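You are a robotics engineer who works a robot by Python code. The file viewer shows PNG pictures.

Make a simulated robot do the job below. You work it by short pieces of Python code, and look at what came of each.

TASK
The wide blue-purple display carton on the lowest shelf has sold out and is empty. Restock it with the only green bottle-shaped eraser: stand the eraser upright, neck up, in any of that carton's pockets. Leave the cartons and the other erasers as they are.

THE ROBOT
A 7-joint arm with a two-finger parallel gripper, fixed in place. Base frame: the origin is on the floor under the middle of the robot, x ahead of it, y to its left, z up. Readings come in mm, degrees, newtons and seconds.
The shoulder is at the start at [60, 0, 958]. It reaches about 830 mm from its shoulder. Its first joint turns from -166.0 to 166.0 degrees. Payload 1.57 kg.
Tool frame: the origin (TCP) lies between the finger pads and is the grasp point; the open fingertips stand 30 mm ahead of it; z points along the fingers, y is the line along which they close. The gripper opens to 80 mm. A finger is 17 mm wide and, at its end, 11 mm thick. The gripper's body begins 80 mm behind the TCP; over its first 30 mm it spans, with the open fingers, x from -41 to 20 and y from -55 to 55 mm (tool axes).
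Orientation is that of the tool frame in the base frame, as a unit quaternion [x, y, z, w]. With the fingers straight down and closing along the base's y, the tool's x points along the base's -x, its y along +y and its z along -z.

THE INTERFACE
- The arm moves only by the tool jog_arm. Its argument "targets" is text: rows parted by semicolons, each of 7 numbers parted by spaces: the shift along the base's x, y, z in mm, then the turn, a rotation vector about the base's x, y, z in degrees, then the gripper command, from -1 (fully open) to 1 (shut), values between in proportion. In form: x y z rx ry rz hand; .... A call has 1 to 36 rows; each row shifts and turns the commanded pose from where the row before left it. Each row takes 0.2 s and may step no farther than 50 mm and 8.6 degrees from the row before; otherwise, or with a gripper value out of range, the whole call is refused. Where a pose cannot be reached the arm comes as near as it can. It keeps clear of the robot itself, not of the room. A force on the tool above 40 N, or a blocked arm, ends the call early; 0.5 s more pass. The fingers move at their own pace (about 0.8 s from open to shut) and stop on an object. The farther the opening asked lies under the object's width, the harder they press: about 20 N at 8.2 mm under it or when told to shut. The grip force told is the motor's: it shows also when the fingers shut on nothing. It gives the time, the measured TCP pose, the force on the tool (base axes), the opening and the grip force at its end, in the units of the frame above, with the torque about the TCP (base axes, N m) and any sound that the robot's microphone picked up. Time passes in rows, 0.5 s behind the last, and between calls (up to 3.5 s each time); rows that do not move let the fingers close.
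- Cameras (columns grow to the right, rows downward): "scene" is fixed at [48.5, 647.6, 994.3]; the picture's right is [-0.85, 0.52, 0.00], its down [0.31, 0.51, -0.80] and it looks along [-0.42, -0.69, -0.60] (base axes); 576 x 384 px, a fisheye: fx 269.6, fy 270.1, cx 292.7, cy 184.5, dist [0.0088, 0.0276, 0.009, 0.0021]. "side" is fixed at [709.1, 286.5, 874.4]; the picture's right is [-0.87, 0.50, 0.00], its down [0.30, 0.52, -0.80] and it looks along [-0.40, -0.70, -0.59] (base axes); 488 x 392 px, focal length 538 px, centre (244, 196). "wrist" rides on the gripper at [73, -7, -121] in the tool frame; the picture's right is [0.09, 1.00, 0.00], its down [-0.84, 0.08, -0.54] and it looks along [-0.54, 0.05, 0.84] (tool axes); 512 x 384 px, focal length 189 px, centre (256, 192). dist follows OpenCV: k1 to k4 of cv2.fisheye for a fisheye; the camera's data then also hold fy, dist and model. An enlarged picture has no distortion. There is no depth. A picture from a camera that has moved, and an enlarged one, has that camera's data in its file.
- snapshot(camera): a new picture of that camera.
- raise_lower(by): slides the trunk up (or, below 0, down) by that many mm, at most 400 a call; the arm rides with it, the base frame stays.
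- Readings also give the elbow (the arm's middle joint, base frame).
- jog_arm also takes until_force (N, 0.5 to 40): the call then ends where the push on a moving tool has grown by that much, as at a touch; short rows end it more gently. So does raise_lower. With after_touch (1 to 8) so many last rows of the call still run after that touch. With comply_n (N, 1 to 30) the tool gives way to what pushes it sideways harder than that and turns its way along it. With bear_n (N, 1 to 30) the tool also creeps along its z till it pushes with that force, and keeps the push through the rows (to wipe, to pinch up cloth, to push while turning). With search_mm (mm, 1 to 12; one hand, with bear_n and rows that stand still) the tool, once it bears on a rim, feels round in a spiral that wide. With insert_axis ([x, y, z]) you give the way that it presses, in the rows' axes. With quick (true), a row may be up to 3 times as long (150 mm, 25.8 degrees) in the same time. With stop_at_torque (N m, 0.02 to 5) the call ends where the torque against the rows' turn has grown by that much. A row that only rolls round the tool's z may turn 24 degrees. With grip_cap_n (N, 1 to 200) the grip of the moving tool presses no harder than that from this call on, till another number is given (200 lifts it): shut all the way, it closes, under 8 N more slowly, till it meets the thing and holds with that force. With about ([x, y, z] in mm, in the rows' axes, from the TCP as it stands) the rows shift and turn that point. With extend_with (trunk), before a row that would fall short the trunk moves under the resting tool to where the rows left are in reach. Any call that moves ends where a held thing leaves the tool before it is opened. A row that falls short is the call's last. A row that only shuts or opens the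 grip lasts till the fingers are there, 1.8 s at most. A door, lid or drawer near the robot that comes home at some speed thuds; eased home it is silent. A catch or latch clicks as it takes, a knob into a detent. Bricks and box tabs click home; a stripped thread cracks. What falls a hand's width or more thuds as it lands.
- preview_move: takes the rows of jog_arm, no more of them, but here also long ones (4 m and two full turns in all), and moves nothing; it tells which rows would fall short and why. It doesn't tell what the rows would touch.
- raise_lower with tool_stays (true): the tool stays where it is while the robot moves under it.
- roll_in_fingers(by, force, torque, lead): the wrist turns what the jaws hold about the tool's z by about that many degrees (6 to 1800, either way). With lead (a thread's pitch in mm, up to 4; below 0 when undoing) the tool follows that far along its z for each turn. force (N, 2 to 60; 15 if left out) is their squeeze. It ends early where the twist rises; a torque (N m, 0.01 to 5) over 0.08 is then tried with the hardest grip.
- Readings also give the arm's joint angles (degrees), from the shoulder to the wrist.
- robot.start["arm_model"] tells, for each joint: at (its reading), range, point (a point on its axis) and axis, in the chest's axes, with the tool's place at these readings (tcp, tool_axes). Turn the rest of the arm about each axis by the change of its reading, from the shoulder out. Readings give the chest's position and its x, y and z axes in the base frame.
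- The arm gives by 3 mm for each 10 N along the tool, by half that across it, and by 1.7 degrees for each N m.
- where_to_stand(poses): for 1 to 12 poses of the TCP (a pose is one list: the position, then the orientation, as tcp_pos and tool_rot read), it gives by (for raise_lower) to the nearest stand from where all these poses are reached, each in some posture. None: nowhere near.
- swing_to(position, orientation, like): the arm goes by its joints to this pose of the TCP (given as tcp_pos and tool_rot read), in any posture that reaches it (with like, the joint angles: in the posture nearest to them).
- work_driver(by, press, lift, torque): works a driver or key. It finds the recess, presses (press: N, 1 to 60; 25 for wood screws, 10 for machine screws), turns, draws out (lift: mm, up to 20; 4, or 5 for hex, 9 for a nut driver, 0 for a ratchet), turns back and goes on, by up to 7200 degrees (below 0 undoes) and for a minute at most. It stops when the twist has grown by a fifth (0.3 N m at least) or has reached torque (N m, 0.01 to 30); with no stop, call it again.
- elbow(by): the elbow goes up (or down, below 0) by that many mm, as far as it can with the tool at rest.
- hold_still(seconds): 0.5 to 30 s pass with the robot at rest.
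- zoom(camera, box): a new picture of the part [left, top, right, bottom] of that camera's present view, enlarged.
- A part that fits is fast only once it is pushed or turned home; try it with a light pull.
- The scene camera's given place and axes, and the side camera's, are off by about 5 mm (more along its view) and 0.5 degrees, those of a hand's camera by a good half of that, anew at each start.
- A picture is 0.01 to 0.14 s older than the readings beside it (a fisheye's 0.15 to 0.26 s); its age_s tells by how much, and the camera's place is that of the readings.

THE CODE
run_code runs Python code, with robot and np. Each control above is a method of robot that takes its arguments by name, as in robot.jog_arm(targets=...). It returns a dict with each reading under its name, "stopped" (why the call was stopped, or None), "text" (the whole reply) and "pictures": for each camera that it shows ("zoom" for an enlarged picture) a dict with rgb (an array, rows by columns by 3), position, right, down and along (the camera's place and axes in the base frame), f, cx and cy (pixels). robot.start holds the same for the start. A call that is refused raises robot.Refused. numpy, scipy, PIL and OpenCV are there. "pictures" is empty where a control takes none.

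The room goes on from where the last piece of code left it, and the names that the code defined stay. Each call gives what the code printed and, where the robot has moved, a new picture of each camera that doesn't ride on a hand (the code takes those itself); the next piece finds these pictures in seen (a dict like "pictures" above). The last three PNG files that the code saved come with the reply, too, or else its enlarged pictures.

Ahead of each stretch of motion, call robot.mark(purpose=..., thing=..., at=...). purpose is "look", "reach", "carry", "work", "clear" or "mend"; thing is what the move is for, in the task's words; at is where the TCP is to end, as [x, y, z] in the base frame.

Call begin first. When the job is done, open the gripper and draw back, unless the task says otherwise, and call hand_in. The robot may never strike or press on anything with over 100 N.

Request:
begin()

```text
The code runs in /workdir/runs/start0.
time: 0.0
tcp_pos: [400.8, 39.3, 530.3]
tool_rot: [0.0, 1.0, 0.0, 0.0]
ft_force: [0.3, -0.5, -1.0]
ft_torque: [-0.02, 0.02, -0.01]
gripper_width: 80.0
gripper_force: 0.2
joint angles: [-6.1, 4.8, -0.4, 109.1, 0.0, -113.8, 6.5]
elbow: [115.9, 6.7, 662.6]
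trunk travel left (down, up): [-333.0, 657.0]
chest position: [0.5, 0.7, 958.5]
chest axes: [[1.0, 0.0002, 0.0], [-0.0002, 1.0, 0.0], [0.0, 0.0, 1.0]]
at 0 s; pictures: scene, side
```

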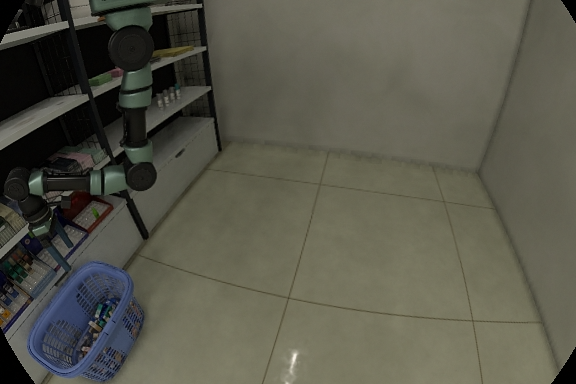

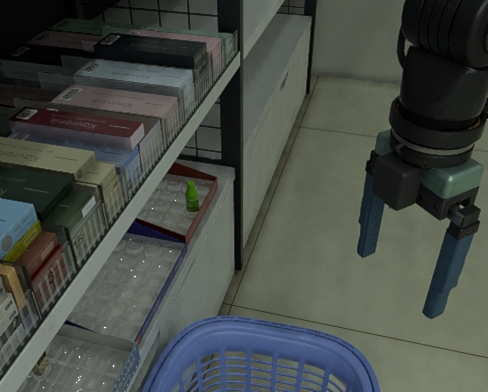

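```python
import cv2, json
from PIL import Image
print({k:v for k,v in robot.start.items() if k not in('pictures','text')})
for k,p in robot.start['pictures'].items():
    print(k,{a:b for a,b in p.items() if a!='rgb'})
def save(p,n,s=1):
    im=Image.fromarray(np.asarray(p['rgb']).astype('uint8'))
    if s!=1: im=im.resize((int(im.width*s),int(im.height*s)),Image.LANCZOS)
    im.save(n)
w=robot.snapshot(camera='wrist')['pictures']['wrist']; save(w,'w.png',2)
print({a:b for a,b in w.items() if a!='rgb'})
z1=robot.zoom(camera='side',box=[40,140,280,380])['pictures']['zoom']; save(z1,'z1.png',1)
z2=robot.zoom(camera='scene',box=[0,170,150,320])['pictures']['zoom']; save(z2,'z2.png',1)
print(z1['rgb'].shape,{a:b for a,b in z2.items() if a!='rgb'})
```

```text
{'stopped': None, 'time': 0.0, 'tcp_pos': [400.8, 39.3, 530.3], 'tool_rot': [0.0, 1.0, 0.0, 0.0], 'ft_force': [0.3, -0.5, -1.0], 'ft_torque': [-0.02, 0.02, -0.01], 'gripper_width': 80.0, 'gripper_force': 0.2, 'joint angles': [-6.1, 4.8, -0.4, 109.1, 0.0, -113.8, 6.5], 'elbow': [115.9, 6.7, 662.6], 'trunk travel left (down, up)': [-333.0, 657.0], 'chest position': [0.5, 0.7, 958.5], 'chest axes': [[1.0, 0.0002, 0.0], [-0.0002, 1.0, 0.0], [0.0, 0.0, 1.0]], 'arm_model': {'at': [-6.13, 4.76, -0.36, 109.09, 0.03, -113.85, 6.49], 'range': [[-164.0, 164.0], [-66.0, 124.0], [-147.0, 147.0], [2.0, 147.0], [-164.0, 164.0], [-115.0, 115.0], [-172.0, 172.0]], 'point': [[60.0, 0.0, 90.0], [60.0, 0.0, 0.0], [67.4, 0.8, -89.7], [114.7, 6.1, -296.5], [214.1, 17.4, -285.3], [399.5, 38.5, -202.8], [399.5, 38.5, -272.8]], 'axis': [[0.0, 0.0, -1.0], [0.1068, -0.9943, 0.0], [0.0825, 0.0089, -0.9965], [0.1131, -0.9936, 0.0005], [0.9087, 0.1037, 0.4043], [0.1133, -0.9936, 0.0001], [0.0, -0.0001, -1.0]], 'slides': [False, False, False, False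, False, False, False], 'tcp': [399.5, 38.5, -427.8], 'tool_axes': [[-1.0, -0.0002, 0.0], [-0.0002, 1.0, -0.0001], [0.0, -0.0001, -1.0]]}}
scene {'position': array([ 48.5, 647.6, 994.3]), 'right': array([-0.8529,  0.5222,  0.    ]), 'down': array([ 0.311 ,  0.508 , -0.8032]), 'along': array([-0.4194, -0.685 , -0.5957]), 'f': 269.6, 'cx': 292.7, 'cy': 184.5, 'fy': 270.1, 'dist': array([0.0088, 0.0276, 0.009 , 0.0021]), 'model': 'fisheye', 'age_s': 0.201}
wrist {'position': array([326. ,  33.1, 650.7]), 'right': array([-9.180e-02,  9.958e-01, -8.000e-04]), 'down': array([0.8364, 0.0776, 0.5426]), 'along': array([ 0.5404,  0.0492, -0.84  ]), 'f': 189.2, 'cx': 256.0, 'cy': 192.0, 'age_s': 0.072}
side {'position': array([709.1, 286.5, 874.4]), 'right': array([-0.8671,  0.4981,  0.    ]), 'down': array([ 0.2958,  0.515 , -0.8046]), 'along': array([-0.4007, -0.6977, -0.5939]), 'f': 538.5, 'cx': 244.0, 'cy': 196.0, 'age_s': 0.066}
{'position': array([326. ,  33.1, 650.7]), 'right': array([-9.180e-02,  9.958e-01, -8.000e-04]), 'down': array([0.8364, 0.0776, 0.5426]), 'along': array([ 0.5404,  0.0492, -0.84  ]), 'f': 189.2, 'cx': 256.0, 'cy': 192.0, 'age_s': 0.072}
(392, 488, 3) {'position': array([ 48.5, 647.6, 994.3]), 'right': array([-0.8529,  0.5222,  0.    ]), 'down': array([ 0.311 ,  0.508 , -0.8032]), 'along': array([-0.4194, -0.685 , -0.5957]), 'f': 458.1, 'cx': 842.4, 'cy': 112.0, 'age_s': 0.201}
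at 0 s; pictures: w.png, z1.png, z2.png
```

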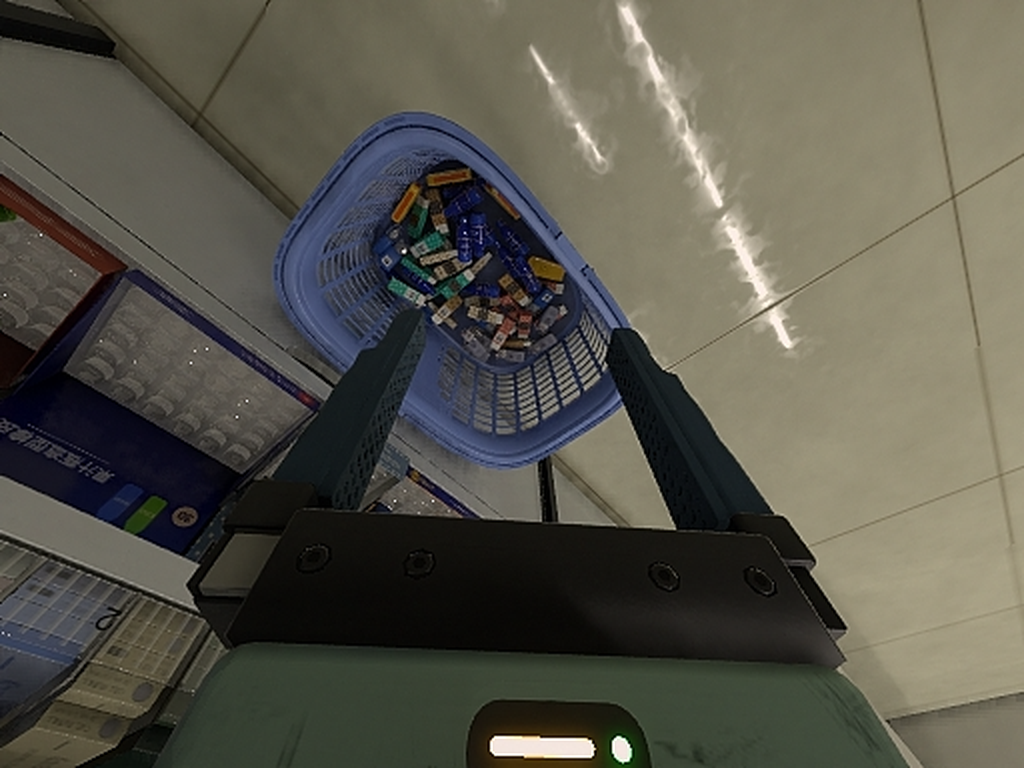

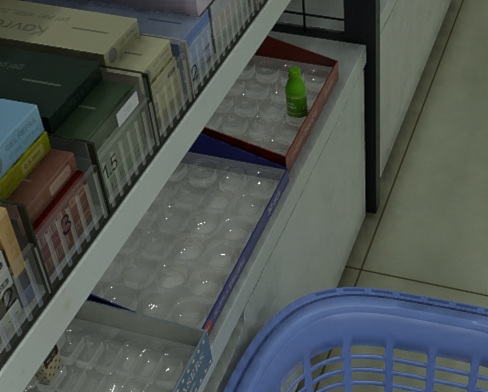

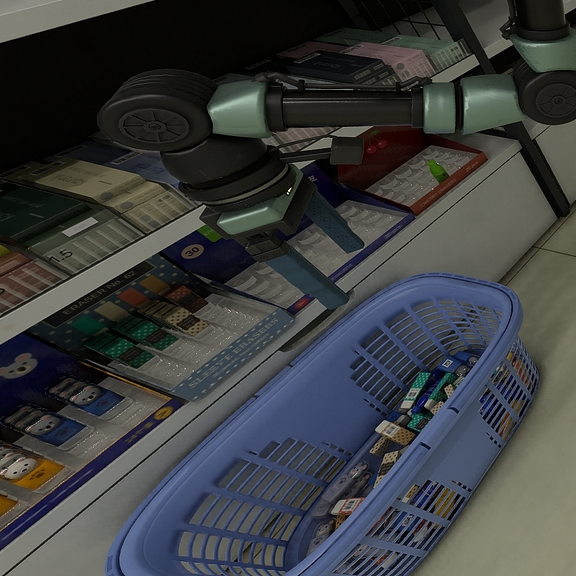

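```python
zs=robot.zoom(camera='side',box=[140,150,240,250])['pictures']['zoom']; save(zs,'z1.png',2)
zc=robot.zoom(camera='scene',box=[65,185,120,240])['pictures']['zoom']; save(zc,'z2.png',1.5)
zw=robot.zoom(camera='wrist',box=[175,75,300,195])['pictures']['zoom']; save(zw,'z3.png',2)
for z in (zs,zc,zw): print(z['rgb'].shape,{a:b for a,b in z.items() if a!='rgb'})
```

```text
(392, 488, 3) {'position': array([709.1, 286.5, 874.4]), 'right': array([-0.8671,  0.4981,  0.    ]), 'down': array([ 0.2958,  0.515 , -0.8046]), 'along': array([-0.4007, -0.6977, -0.5939]), 'f': 2110.9, 'cx': 455.7, 'cy': 180.3, 'age_s': 0.066}
(576, 576, 3) {'position': array([ 48.5, 647.6, 994.3]), 'right': array([-0.8529,  0.5222,  0.    ]), 'down': array([ 0.311 ,  0.508 , -0.8032]), 'along': array([-0.4194, -0.685 , -0.5957]), 'f': 1575.2, 'cx': 1736.5, 'cy': 74.9, 'age_s': 0.201}
(384, 512, 3) {'position': array([326. ,  33.1, 650.7]), 'right': array([-9.180e-02,  9.958e-01, -8.000e-04]), 'down': array([0.8364, 0.0776, 0.5426]), 'along': array([ 0.5404,  0.0492, -0.84  ]), 'f': 605.3, 'cx': 315.2, 'cy': 374.4, 'age_s': 0.072}
at 0 s; pictures: z1.png, z2.png, z3.png
```

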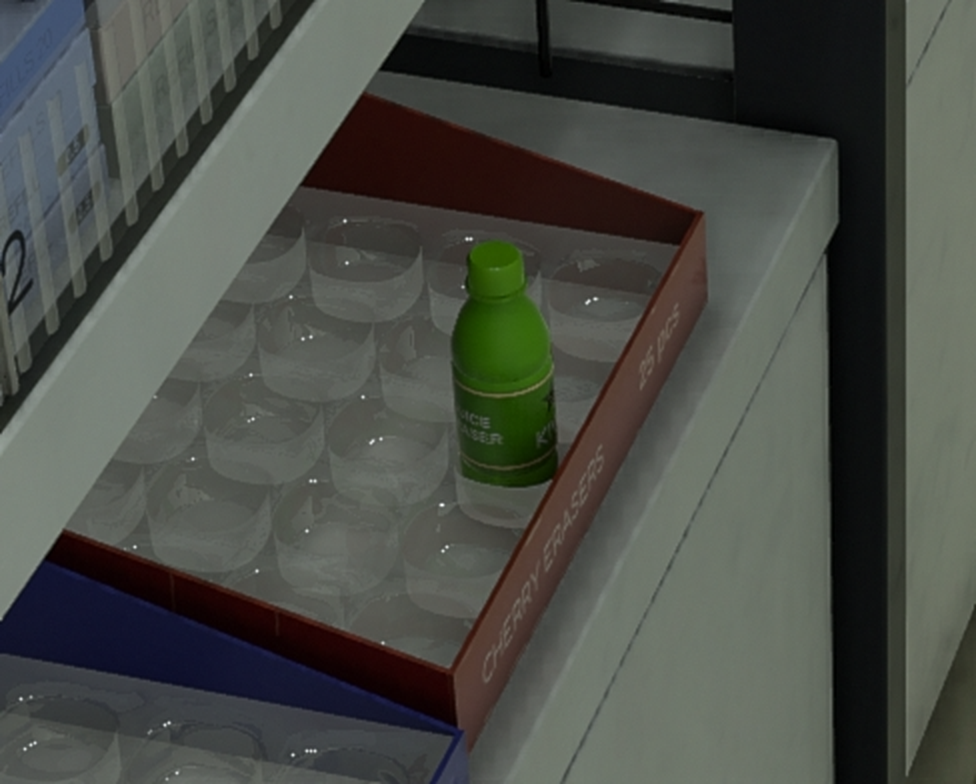

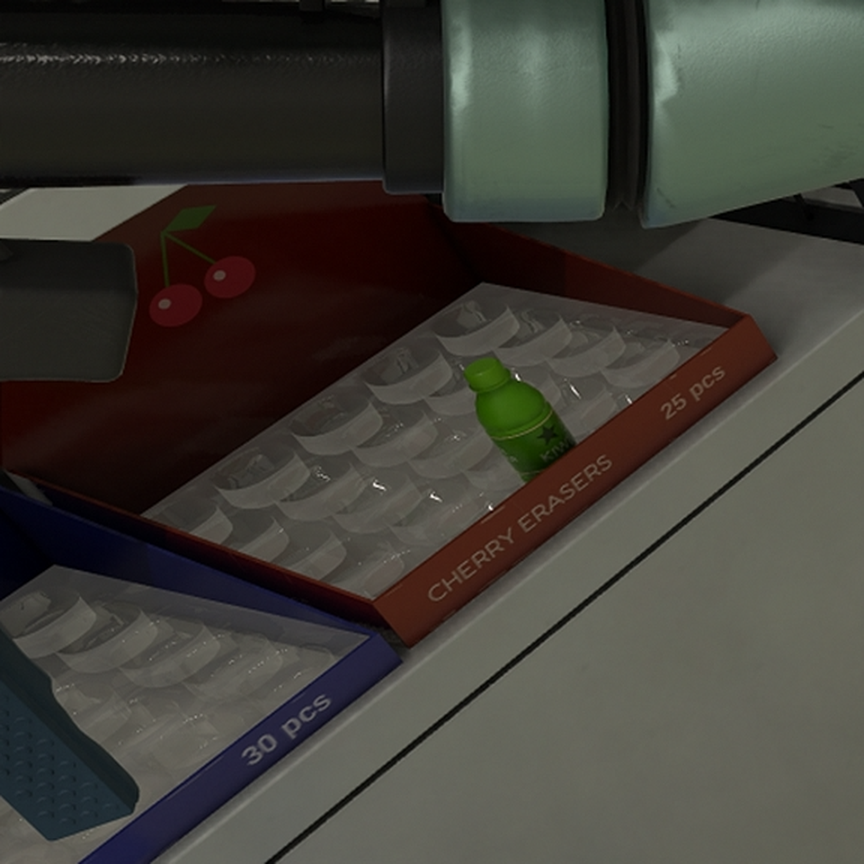

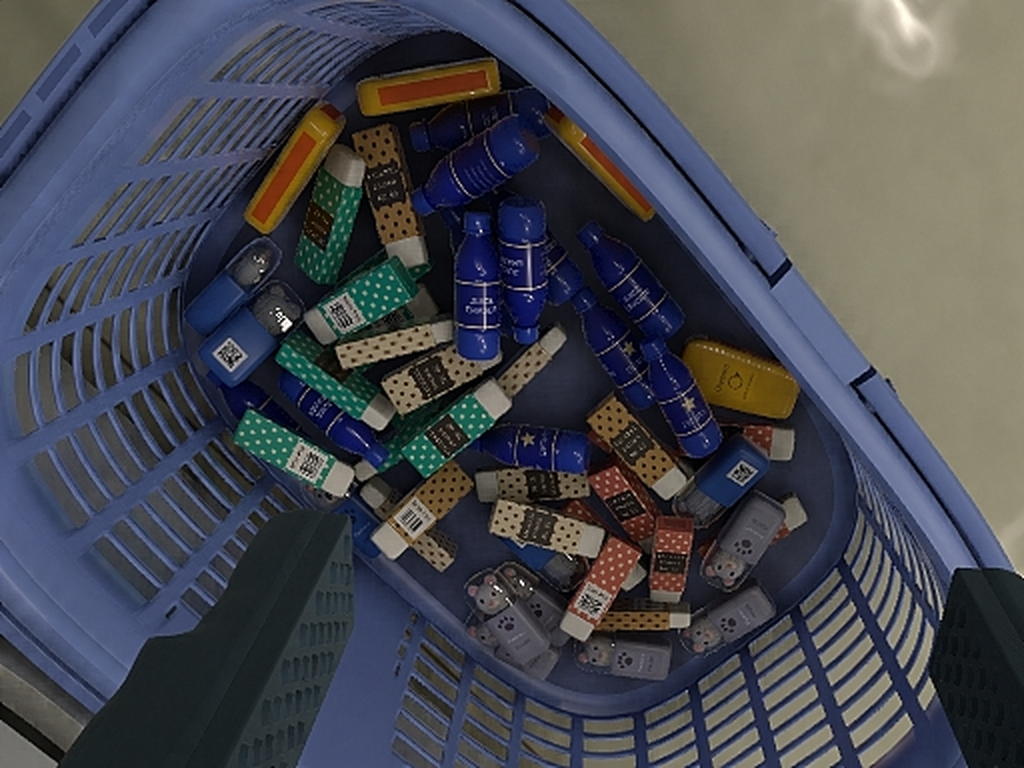

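```python
from scipy.spatial.transform import Rotation as R
np.set_printoptions(precision=1,suppress=True)
def ray(p,u,v,s=1):
    u=u/s;v=v/s
    d=np.array(p['right'])*(u-p['cx'])/p['f']+np.array(p['down'])*(v-p['cy'])/p['f']+np.array(p['along'])
    return np.array(p['position'],float),d/np.linalg.norm(d)
def tri(*rs):
    A=np.zeros((3,3));b=np.zeros(3)
    for o,d in rs:
        M=np.eye(3)-np.outer(d,d);A+=M;b+=M@o
    x=np.linalg.solve(A,b)
    return x,np.array([np.linalg.norm(np.cross(x-o,d)) for o,d in rs])
def proj(p,X,s=1):
    d=np.asarray(X,float)-p['position']
    z=d@p['along']
    return np.stack([p['cx']+p['f']*(d@p['right'])/z,p['cy']+p['f']*(d@p['down'])/z],-1)*s
def atz(r,z):
    o,d=r;return o+d*(z-o[2])/d[2]
print('cap top',tri(ray(zs,495,256,2),ray(zc,482,368,1.5)))
print('red far corner top',tri(ray(zs,703,212,2),ray(zc,750,314,1.5)))
print('red far corner bot',tri(ray(zs,707,298,2),ray(zc,777,357,1.5)))
print('red near corner top',tri(ray(zs,454,672,2),ray(zc,375,602,1.5),ray(w,125,267,2)))
print('red near corner top',tri(ray(zs,454,672,2),ray(zc,375,602,1.5)))
print('blue corner top',tri(ray(zs,461,732,2),ray(zc,376,628,1.5)))
zs2=robot.zoom(camera='side',box=[60,220,200,360])['pictures']['zoom']; save(zs2,'z1.png',2.5)
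zc2=robot.zoom(camera='scene',box=[35,210,100,275])['pictures']['zoom']; save(zc2,'z2.png',1.5)
zw2=robot.zoom(camera='wrist',box=[0,110,180,245])['pictures']['zoom']; save(zw2,'z3.png',2.5)
```

```text
cap top (array([ 413.1, -409.8,  342.8]), array([4.4, 4.4]))
red far corner top (array([ 338.2, -458. ,  300.6]), array([4.1, 4.1]))
red far corner bot (array([ 338. , -457.9,  275.1]), array([4.2, 4.2]))
red near corner top (array([ 459.8, -328.7,  298.9]), array([ 9.2,  1.9, 10.5]))
red near corner top (array([ 459.9, -337. ,  298.9]), array([3.6, 3.6]))
blue corner top (array([ 462.5, -329.8,  290.6]), array([2.3, 2.3]))
at 0 s; pictures: z1.png, z2.png, z3.png
```

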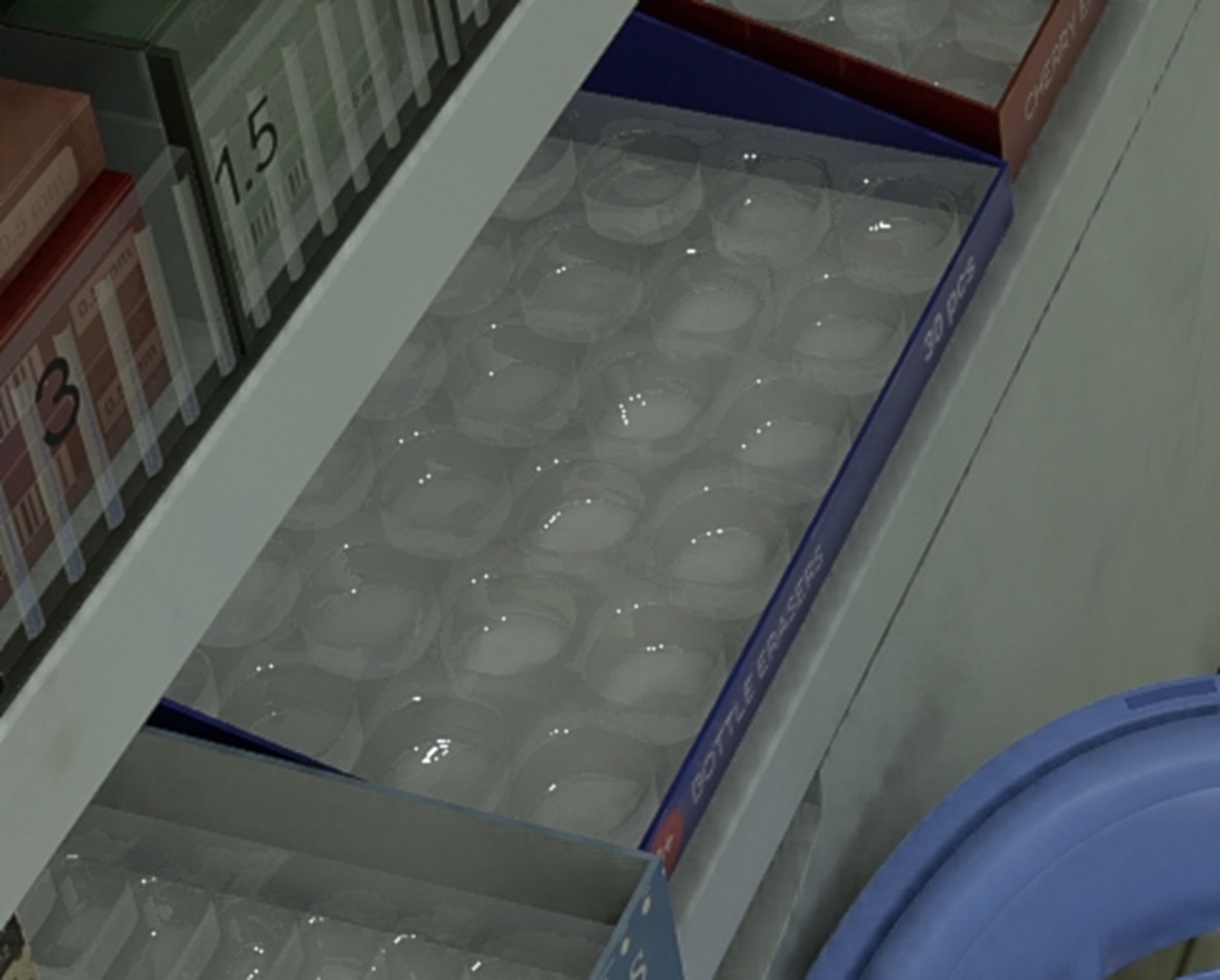

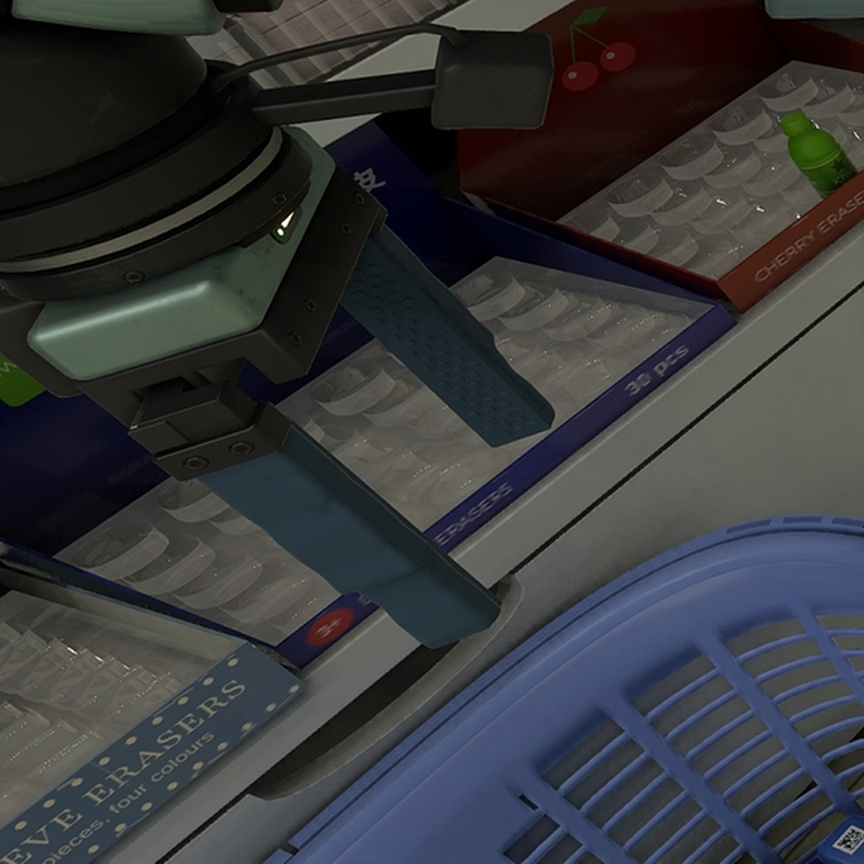

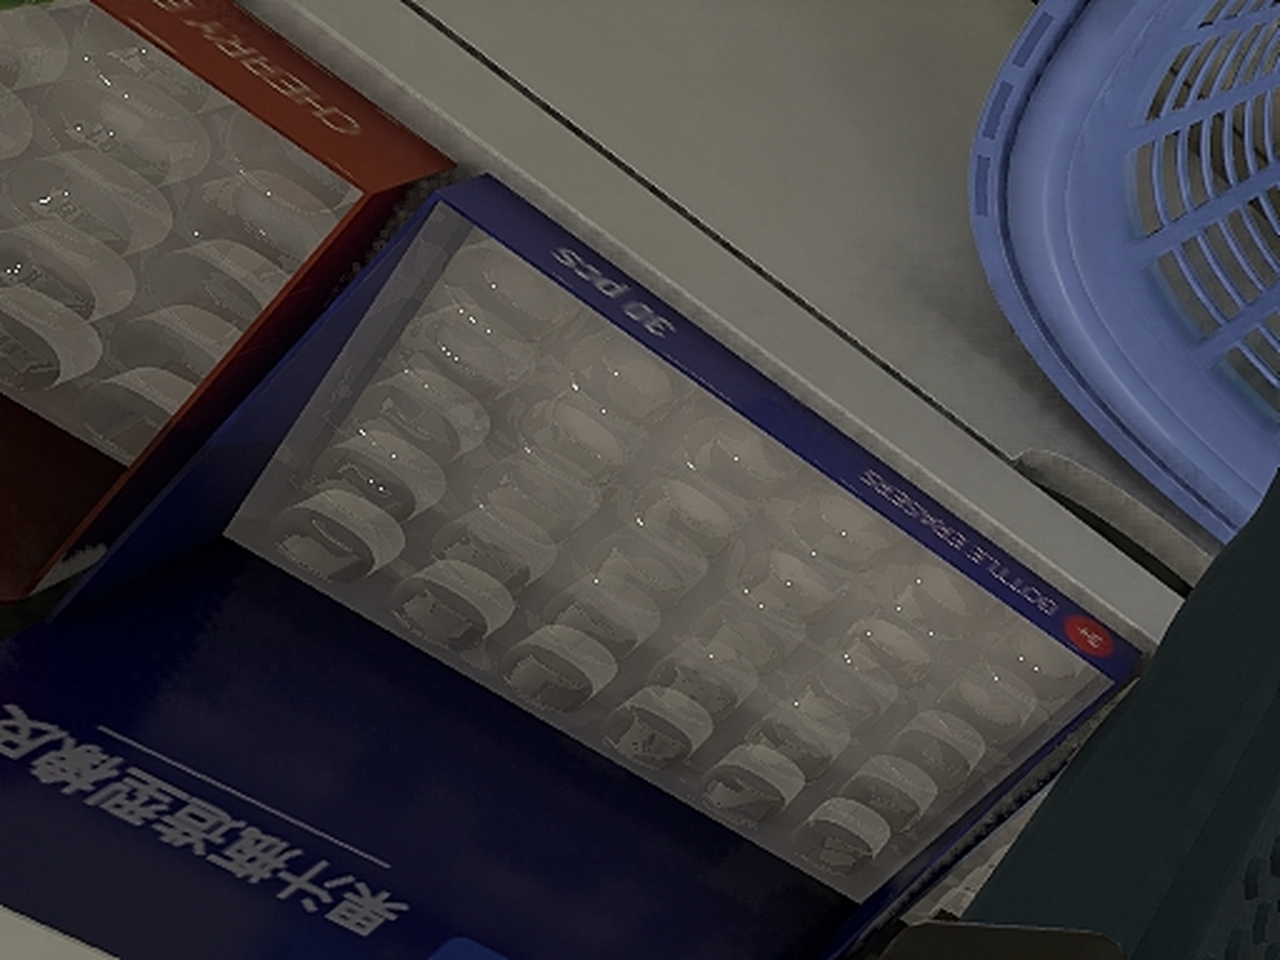

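```python
S0=robot.snapshot(camera='side')['pictures']['side']; save(S0,'z1.png',2.5)
zc3=robot.zoom(camera='scene',box=[0,130,170,300])['pictures']['zoom']; save(zc3,'z2.png',2)
zs3=robot.zoom(camera='side',box=[340,200,488,330])['pictures']['zoom']; save(zs3,'z3.png',2.5)
```

```text
at 0 s; pictures: z1.png, z2.png, z3.png
```

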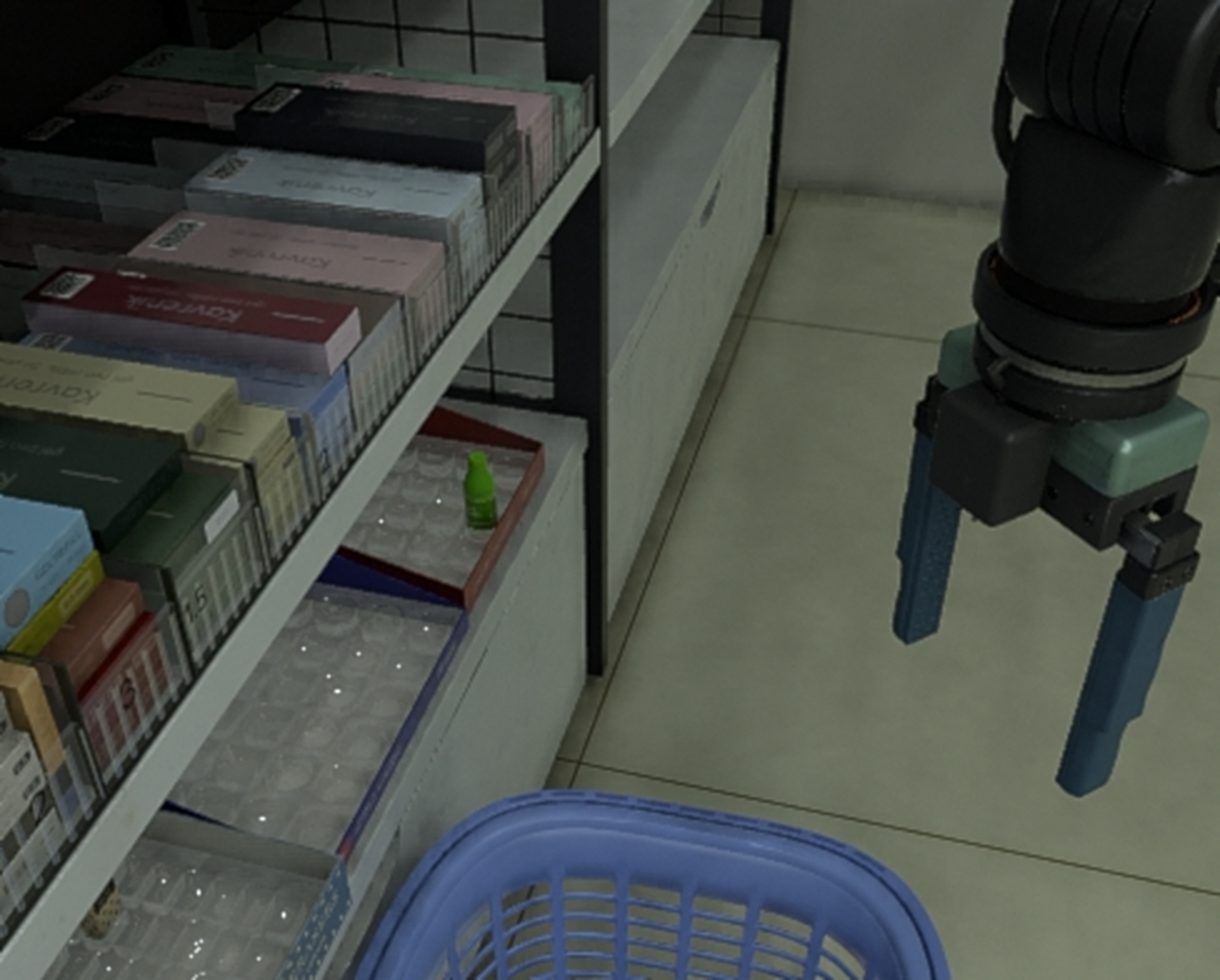

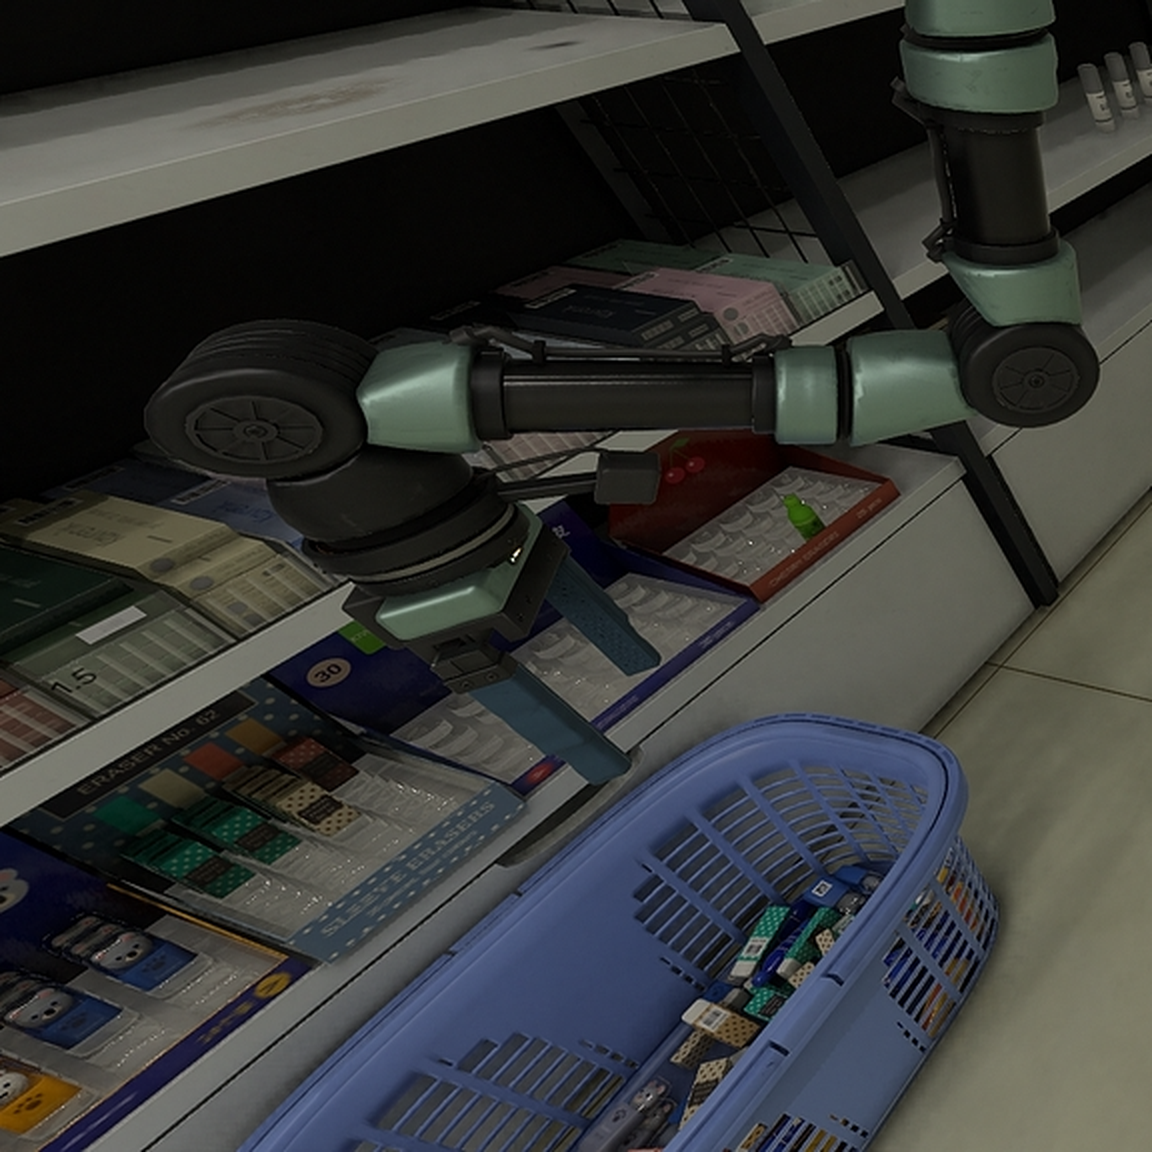

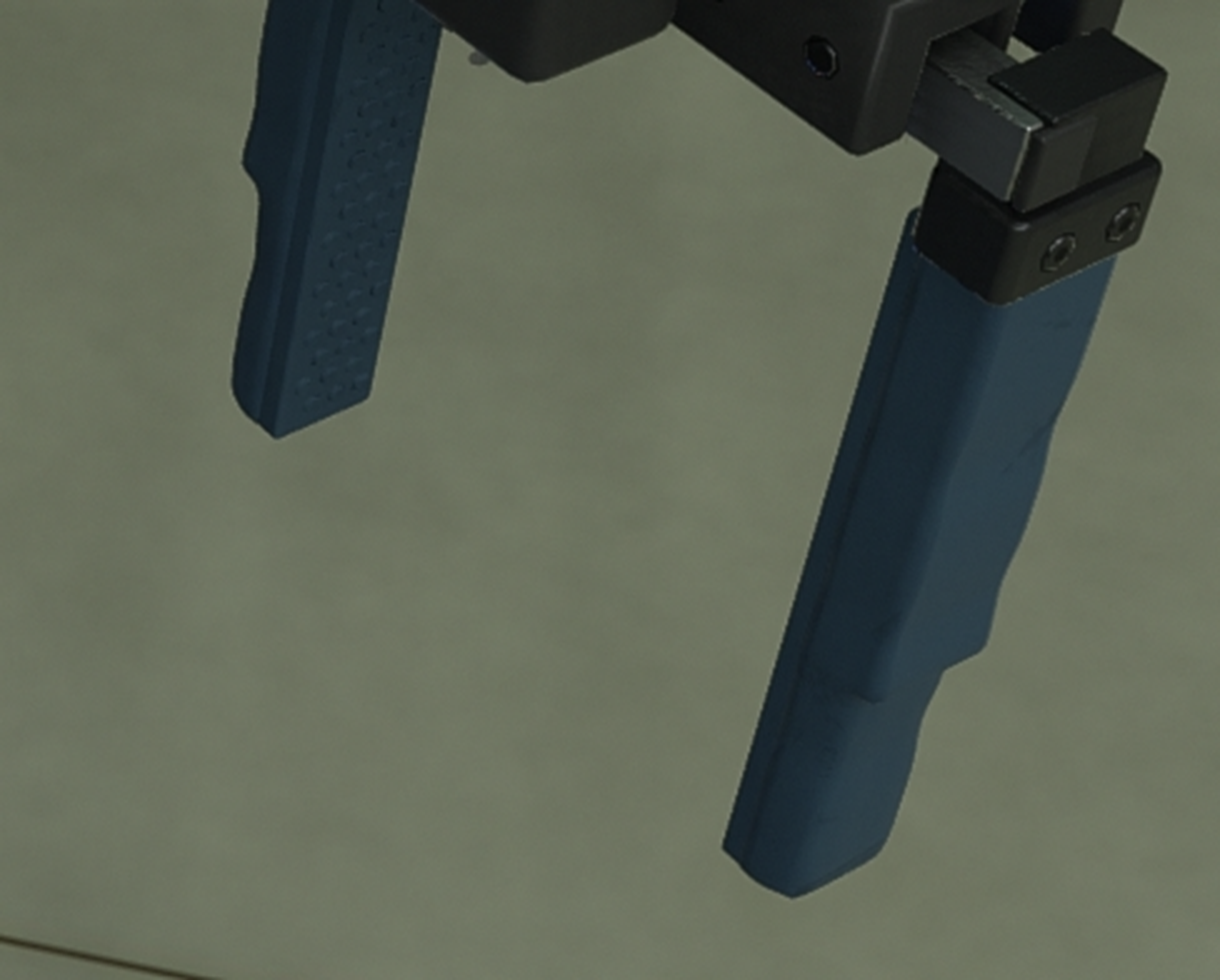

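```python
zw3=robot.zoom(camera='wrist',box=[170,120,350,255])['pictures']['zoom']; save(zw3,'z3.png',2.5)
for sx in (1,-1):
  for sy in (-1,1):
    X=[400.8+8.5*sx,39.3+40*sy,500.3]
    print(sx,sy,proj(zs3,X,2.5),proj(zc2,X,1.5),proj(zw3,X,2.5))
print('upper shelf top corner',tri(ray(S0,598,128,2.5),ray(zc3,872,291,2)))
print('upper shelf bot corner',tri(ray(S0,599,168,2.5),ray(zc3,884,310,2)))
print('low shelf corner',tri(ray(S0,586,420,2.5),ray(zc3,958,457,2)))
print('1.5',tri(ray(S0,197,606,2.5),ray(zc3,75,682,2)))
print('floor cross',tri(ray(S0,579,762,2.5),ray(zc3,1000,665,2),ray(w,194,125,2)))
print('post foot',tri(ray(S0,603,675,2.5),ray(zc3,1049,605,2),ray(w,115,58,2)))
```

```text
1 -1 [255.  451.6] [461.  443.6] [285.1 396.6]
1 1 [687.5 850.3] [403.9 620.3] [909.6 447.3]
-1 -1 [353.  408.5] [522.6 423. ] [279.5 270.9]
-1 1 [790.7 796.8] [472.5 595.3] [939.  327.4]
upper shelf top corner (array([ 270.4, -492. ,  518.6]), array([5.7, 5.7]))
upper shelf bot corner (array([ 269.5, -493.3,  491.1]), array([3.5, 3.5]))
low shelf corner (array([ 276.7, -503.7,  274.1]), array([4.4, 4.4]))
1.5 (array([ 655.3, -113.1,  541.5]), array([3.2, 3.2]))
floor cross (array([ 339.9, -420. ,   -9.8]), array([ 5.6,  7.6, 11.5]))
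post foot (array([ 271.8, -498. ,   -6.9]), array([ 6.7,  8.1, 12.4]))
at 0 s; pictures: z3.png
```

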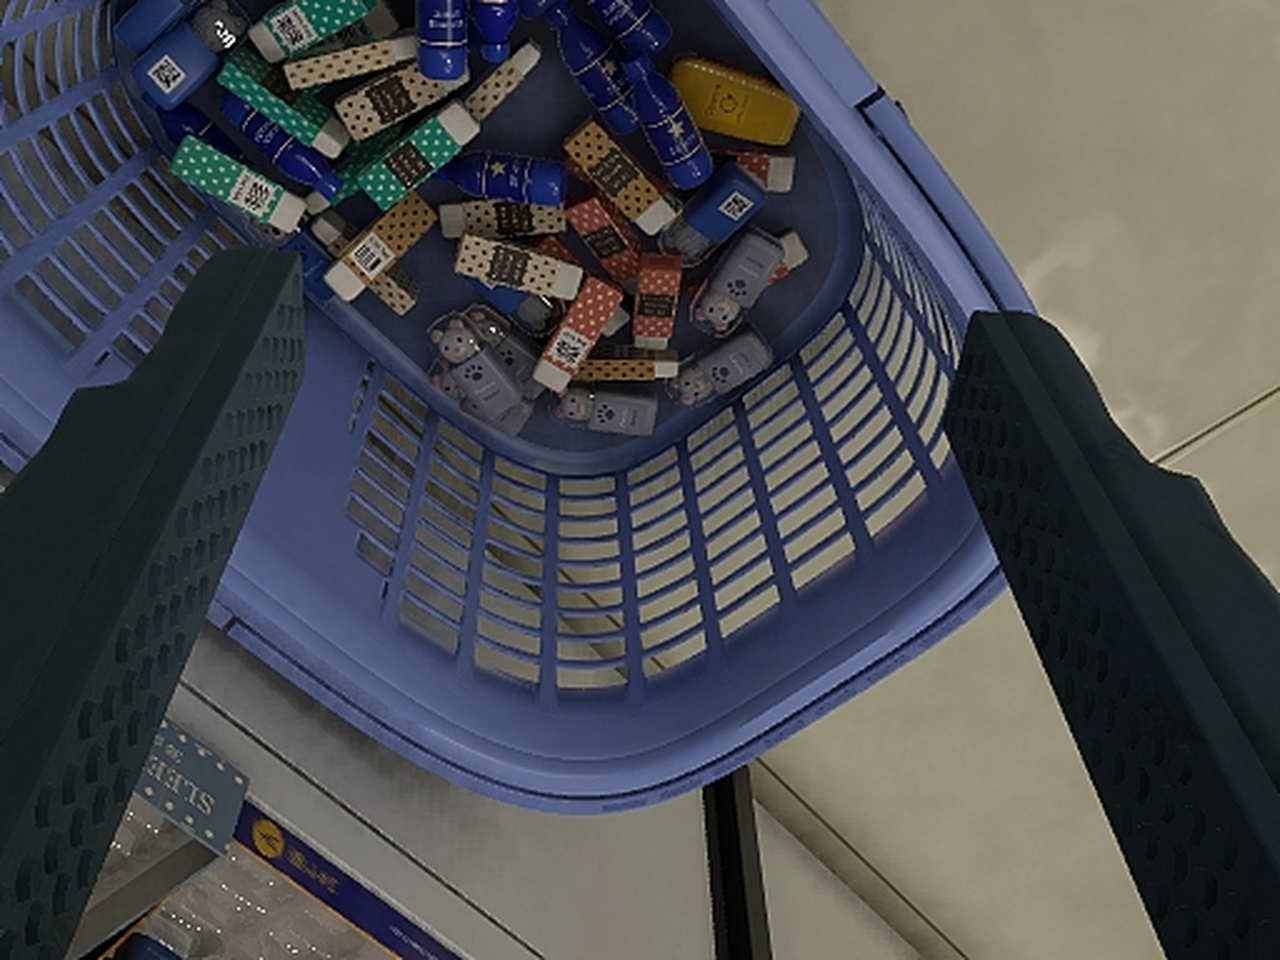

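```python
from scipy.optimize import least_squares
CAM={'s':0,'c':1,'w':2}
corr=np.zeros(18)
def fix(p,c,cr=None):
    cr=corr if cr is None else cr
    d=cr[CAM[c]*6:CAM[c]*6+6]
    M=np.stack([p['right'],p['down'],p['along']],1)
    M2=M@R.from_rotvec(np.radians(d[3:])).as_matrix()
    q=dict(p);q['position']=p['position']+M@d[:3];q['right'],q['down'],q['along']=M2.T
    return q
OBS={
'cap':[('s',zs,495,256,2),('c',zc,482,368,1.5)],
'rft':[('s',zs,703,212,2),('c',zc,750,314,1.5)],
'rfb':[('s',zs,707,298,2),('c',zc,777,357,1.5)],
'rnt':[('s',zs,454,672,2),('c',zc,375,602,1.5),('w',zw2,367,193,2.5)],
'rnb':[('c',zc,408,649,1.5),('w',zw2,456,164,2.5)],
'bft':[('s',zs2,1005,163,2.5),('c',zc,376,628,1.5),('w',zw2,440,193,2.5)],
'bfb':[('s',zs2,1013,215,2.5),('c',zc,402,660,1.5),('w',zw2,487,173,2.5)],
'bnt':[('c',zc2,274,647,1.5),('w',zw2,1117,682,2.5)],
'bnb':[('c',zc2,301,669,1.5),('w',zw2,1142,655,2.5)],
'3+':[('c',zc2,330,627,1.5),('w',zw2,1089,636,2.5),('s',zs2,668,840,2.5)],
'tbf':[('c',zc2,497,257,1.5),('w',zw2,223,535,2.5)],
'tbn':[('c',zc2,55,555,1.5),('w',zw2,860,903,2.5)],
'floor':[('s',S0,579,762,2.5),('c',zc3,1000,665,2),('w',w,194,125,2)],
'lowc':[('s',S0,586,420,2.5),('c',zc3,958,457,2)],
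'upt':[('s',S0,598,128,2.5),('c',zc3,872,291,2)],
'upb':[('s',S0,599,168,2.5),('c',zc3,884,310,2)],
'1.5':[('s',S0,197,606,2.5),('c',zc3,75,682,2)],
'f1':[('s',zs3,277,438,2.5),('c',zc2,492,447,1.5),('w',zw3,304,372,2.5)],
'f2':[('s',zs3,370,397,2.5),('c',zc2,552,428,1.5),('w',zw3,300,252,2.5)],
'f3':[('s',zs3,723,848,2.5),('w',zw3,943,425,2.5)],
'f4':[('w',zw3,973,311,2.5)],
}
KN={'f1':([409.3,-.7,500.3],[.5,.5,.7]),'f2':([392.3,-.7,500.3],[.5,.5,.7]),'f3':([409.3,79.3,500.3],[.5,.5,.7]),'f4':([392.3,79.3,500.3],[.5,.5,.7]),'floor':([340,-420,0],[1e3,1e3,1])}
def BA(verbose=True):
    global corr,PT
    names=list(OBS)
    x0=list(corr)
    for n in names:
        x0+=list(KN[n][0] if n in KN else tri(*[ray(fix(p,c),u,v,s) for c,p,u,v,s in OBS[n]])[0])
    def res(x):
        r=list(x[:18]/np.array([3,3,5,.4,.4,.4]*2+[2,2,3,.25,.25,.25]))
        for i,n in enumerate(names):
            X=x[18+3*i:21+3*i]
            for c,p,u,v,s in OBS[n]:
                q=fix(p,c,x[:18])
                sig=np.hypot(2,0.25*p['f']*s/((X-q['position'])@q['along']))
                r+=list((proj(q,X,s)-[u,v])/sig)
            if n in KN: r+=list((X-KN[n][0])/KN[n][1])
        return np.array(r)
    sol=least_squares(res,np.array(x0,float),loss='soft_l1')
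    corr=sol.x[:18];PT={n:sol.x[18+3*i:21+3*i] for i,n in enumerate(names)}
    if verbose:
        print(np.round(corr.reshape(3,6),2).tolist(),sol.cost)
        for n in names: print(n,PT[n],[np.round(proj(fix(p,c),PT[n],s)-[u,v]).tolist() for c,p,u,v,s in OBS[n]])
BA()
```

```text
[[-0.44, 1.36, 5.42, -0.1, -0.13, -0.09], [-0.76, 0.23, -1.29, -0.04, -0.33, 0.34], [-3.12, 2.05, 2.0, -0.07, -0.03, 0.02]] 20.030247750631688
cap [ 418.7 -403.2  350.1] [[0.0, 0.0], [-0.0, -1.0]]
rft [ 344.7 -451.8  307.5] [[-0.0, -0.0], [0.0, 1.0]]
rfb [ 344.6 -451.6  282.5] [[0.0, 0.0], [-0.0, -0.0]]
rnt [ 465.2 -329.8  308.2] [[-1.0, -1.0], [-1.0, 0.0], [1.0, -1.0]]
rnb [ 465.2 -327.8  284.1] [[1.0, -2.0], [1.0, 1.0]]
bft [ 468.  -321.7  299. ] [[1.0, 1.0], [1.0, 7.0], [-3.0, 1.0]]
bfb [ 467.2 -321.7  283. ] [[0.0, -0.0], [1.0, 1.0], [-0.0, 1.0]]
bnt [ 615.  -174.4  299.9] [[1.0, 0.0], [-0.0, 2.0]]
bnb [ 614.9 -173.1  283.8] [[-0.0, -0.0], [0.0, -1.0]]
3+ [ 601.9 -183.9  293.5] [[0.0, -2.0], [-1.0, 1.0], [1.0, 2.0]]
tbf [ 586.  -441.4  294.3] [[-1.0, 0.0], [-0.0, -1.0]]
tbn [ 701.4 -268.   321.2] [[-2.0, -2.0], [0.0, -3.0]]
floor [ 342.6 -412.5    0. ] [[-1.0, -0.0], [-0.0, -0.0], [4.0, -9.0]]
lowc [ 283.8 -498.   280.6] [[0.0, 0.0], [-0.0, -0.0]]
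upt [ 276.  -489.8  521.3] [[0.0, 1.0], [-0.0, -1.0]]
upb [ 275.7 -489.5  493.6] [[-0.0, -1.0], [0.0, 2.0]]
1.5 [ 656.4 -105.2  550. ] [[-0.0, -1.0], [0.0, 1.0]]
f1 [408.9  -1.  500.3] [[0.0, 0.0], [1.0, 0.0], [1.0, 2.0]]
f2 [392.6  -1.  500.2] [[2.0, 0.0], [-1.0, -0.0], [-0.0, -1.0]]
f3 [408.9  79.9 500.1] [[-2.0, -1.0], [0.0, 0.0]]
f4 [392.6  79.6 500.7] [[-1.0, -1.0]]
at 0 s; pictures: none, as the robot has not moved
```

```python
U=np.array([1,1,0])/2**.5;N=np.array([1,-1,0])/2**.5;Z=np.array([0,0,1.])
def unz(X): return np.array([X@U,X@N,X[2]])
def xyz(u,n,z): return u*U+n*N+z*Z
def atplane(r,nv,c):
    o,d=r;return o+d*(c-o@nv)/(d@nv)
for n in PT: print(n,unz(PT[n]))
def circ(C,r,k=60):
    a=np.linspace(0,2*np.pi,k);return np.array(C)+r*np.stack([np.cos(a),np.sin(a),0*a],1)
def overlay(p,c,s,curves,name,gain=None,dots=True):
    im=np.array(Image.fromarray(p['rgb']).resize((int(p['rgb'].shape[1]*s),int(p['rgb'].shape[0]*s)),Image.LANCZOS))
    if gain: im=np.clip((im.astype(float)-gain[0])*255/(gain[1]-gain[0]),0,255).astype('uint8')
    q=fix(p,c)
    for cv,col in curves:
        for a in np.atleast_2d(proj(q,cv,s)): cv2.circle(im,(int(a[0]),int(a[1])),1,col,-1)
    Image.fromarray(im).save(name)
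zb=robot.zoom(camera='side',box=[152,167,233,232])['pictures']['zoom']
c=PT['cap']
overlay(zb,'s',2.5,[(circ(c,6,20),(255,0,0))]+[(circ([c[0],c[1],z],11,30),col) for z,col in((325,(255,255,0)),(305,(255,0,255)),(285,(0,255,255)))],'z1.png',(0,150))
q=fix(zs,'s')
print('red tray far edge',[unz(atplane(ray(q,u,v,2),U,unz(PT['rft'])[0]+2)) for u,v in((680,245),(303,186))])
q=fix(zs2,'s')
print('blue tray far edge',[unz(atplane(ray(q,u,v,2.5),U,unz(PT['bft'])[0]+2)) for u,v in((997,166),(583,92))])
print('basket',tri(ray(fix(zc3,'c'),830,975,2),ray(fix(w,'w'),558,235,2)))
q=fix(S0,'s')
print('box',[atplane(ray(q,u,v,2.5),np.array([0,1,0]),y)-[400.8,39.3,530.3] for u,v,y in((990,525,59),(1005,440,59),(940,400,19),(932,475,19))])
zp=robot.zoom(camera='side',box=[90,235,200,323])['pictures']['zoom']
overlay(zp,'s',2.5,[],'z2.png',(55,115))
```

```text
cap [ 10.9 581.1 350.1]
rft [-75.7 563.2 307.5]
rfb [-75.6 563.  282.5]
rnt [ 95.8 562.1 308.2]
rnb [ 97.1 560.7 284.1]
bft [103.5 558.3 299. ]
bfb [102.8 557.8 283. ]
bnt [311.6 558.3 299.9]
bnb [312.4 557.3 283.8]
3+ [295.5 555.7 293.5]
tbf [102.3 726.5 294.3]
tbn [306.5 685.5 321.2]
floor [-49.5 534.    0. ]
lowc [-151.4  552.8  280.6]
upt [-151.2  541.5  521.3]
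upb [-151.1  541.   493.6]
1.5 [389.8 538.5 550. ]
f1 [288.4 289.8 500.3]
f2 [276.9 278.3 500.2]
f3 [345.6 232.6 500.1]
f4 [333.8 221.3 500.7]
red tray far edge [array([-73.7, 568.6, 298.3]), array([-73.7, 664. , 298.1])]
blue tray far edge [array([105.5, 559.7, 299.7]), array([105.5, 662.2, 298.7])]
basket (array([410.6,  86.7, 223.2]), array([0.1, 0.1]))
box [array([45.2, 19.7, 86.1]), array([ 46.5,  19.7, 118. ]), array([ 34.2, -20.3, 105.6]), array([ 31.9, -20.3,  75. ])]
at 0 s; pictures: z1.png, z2.png
```

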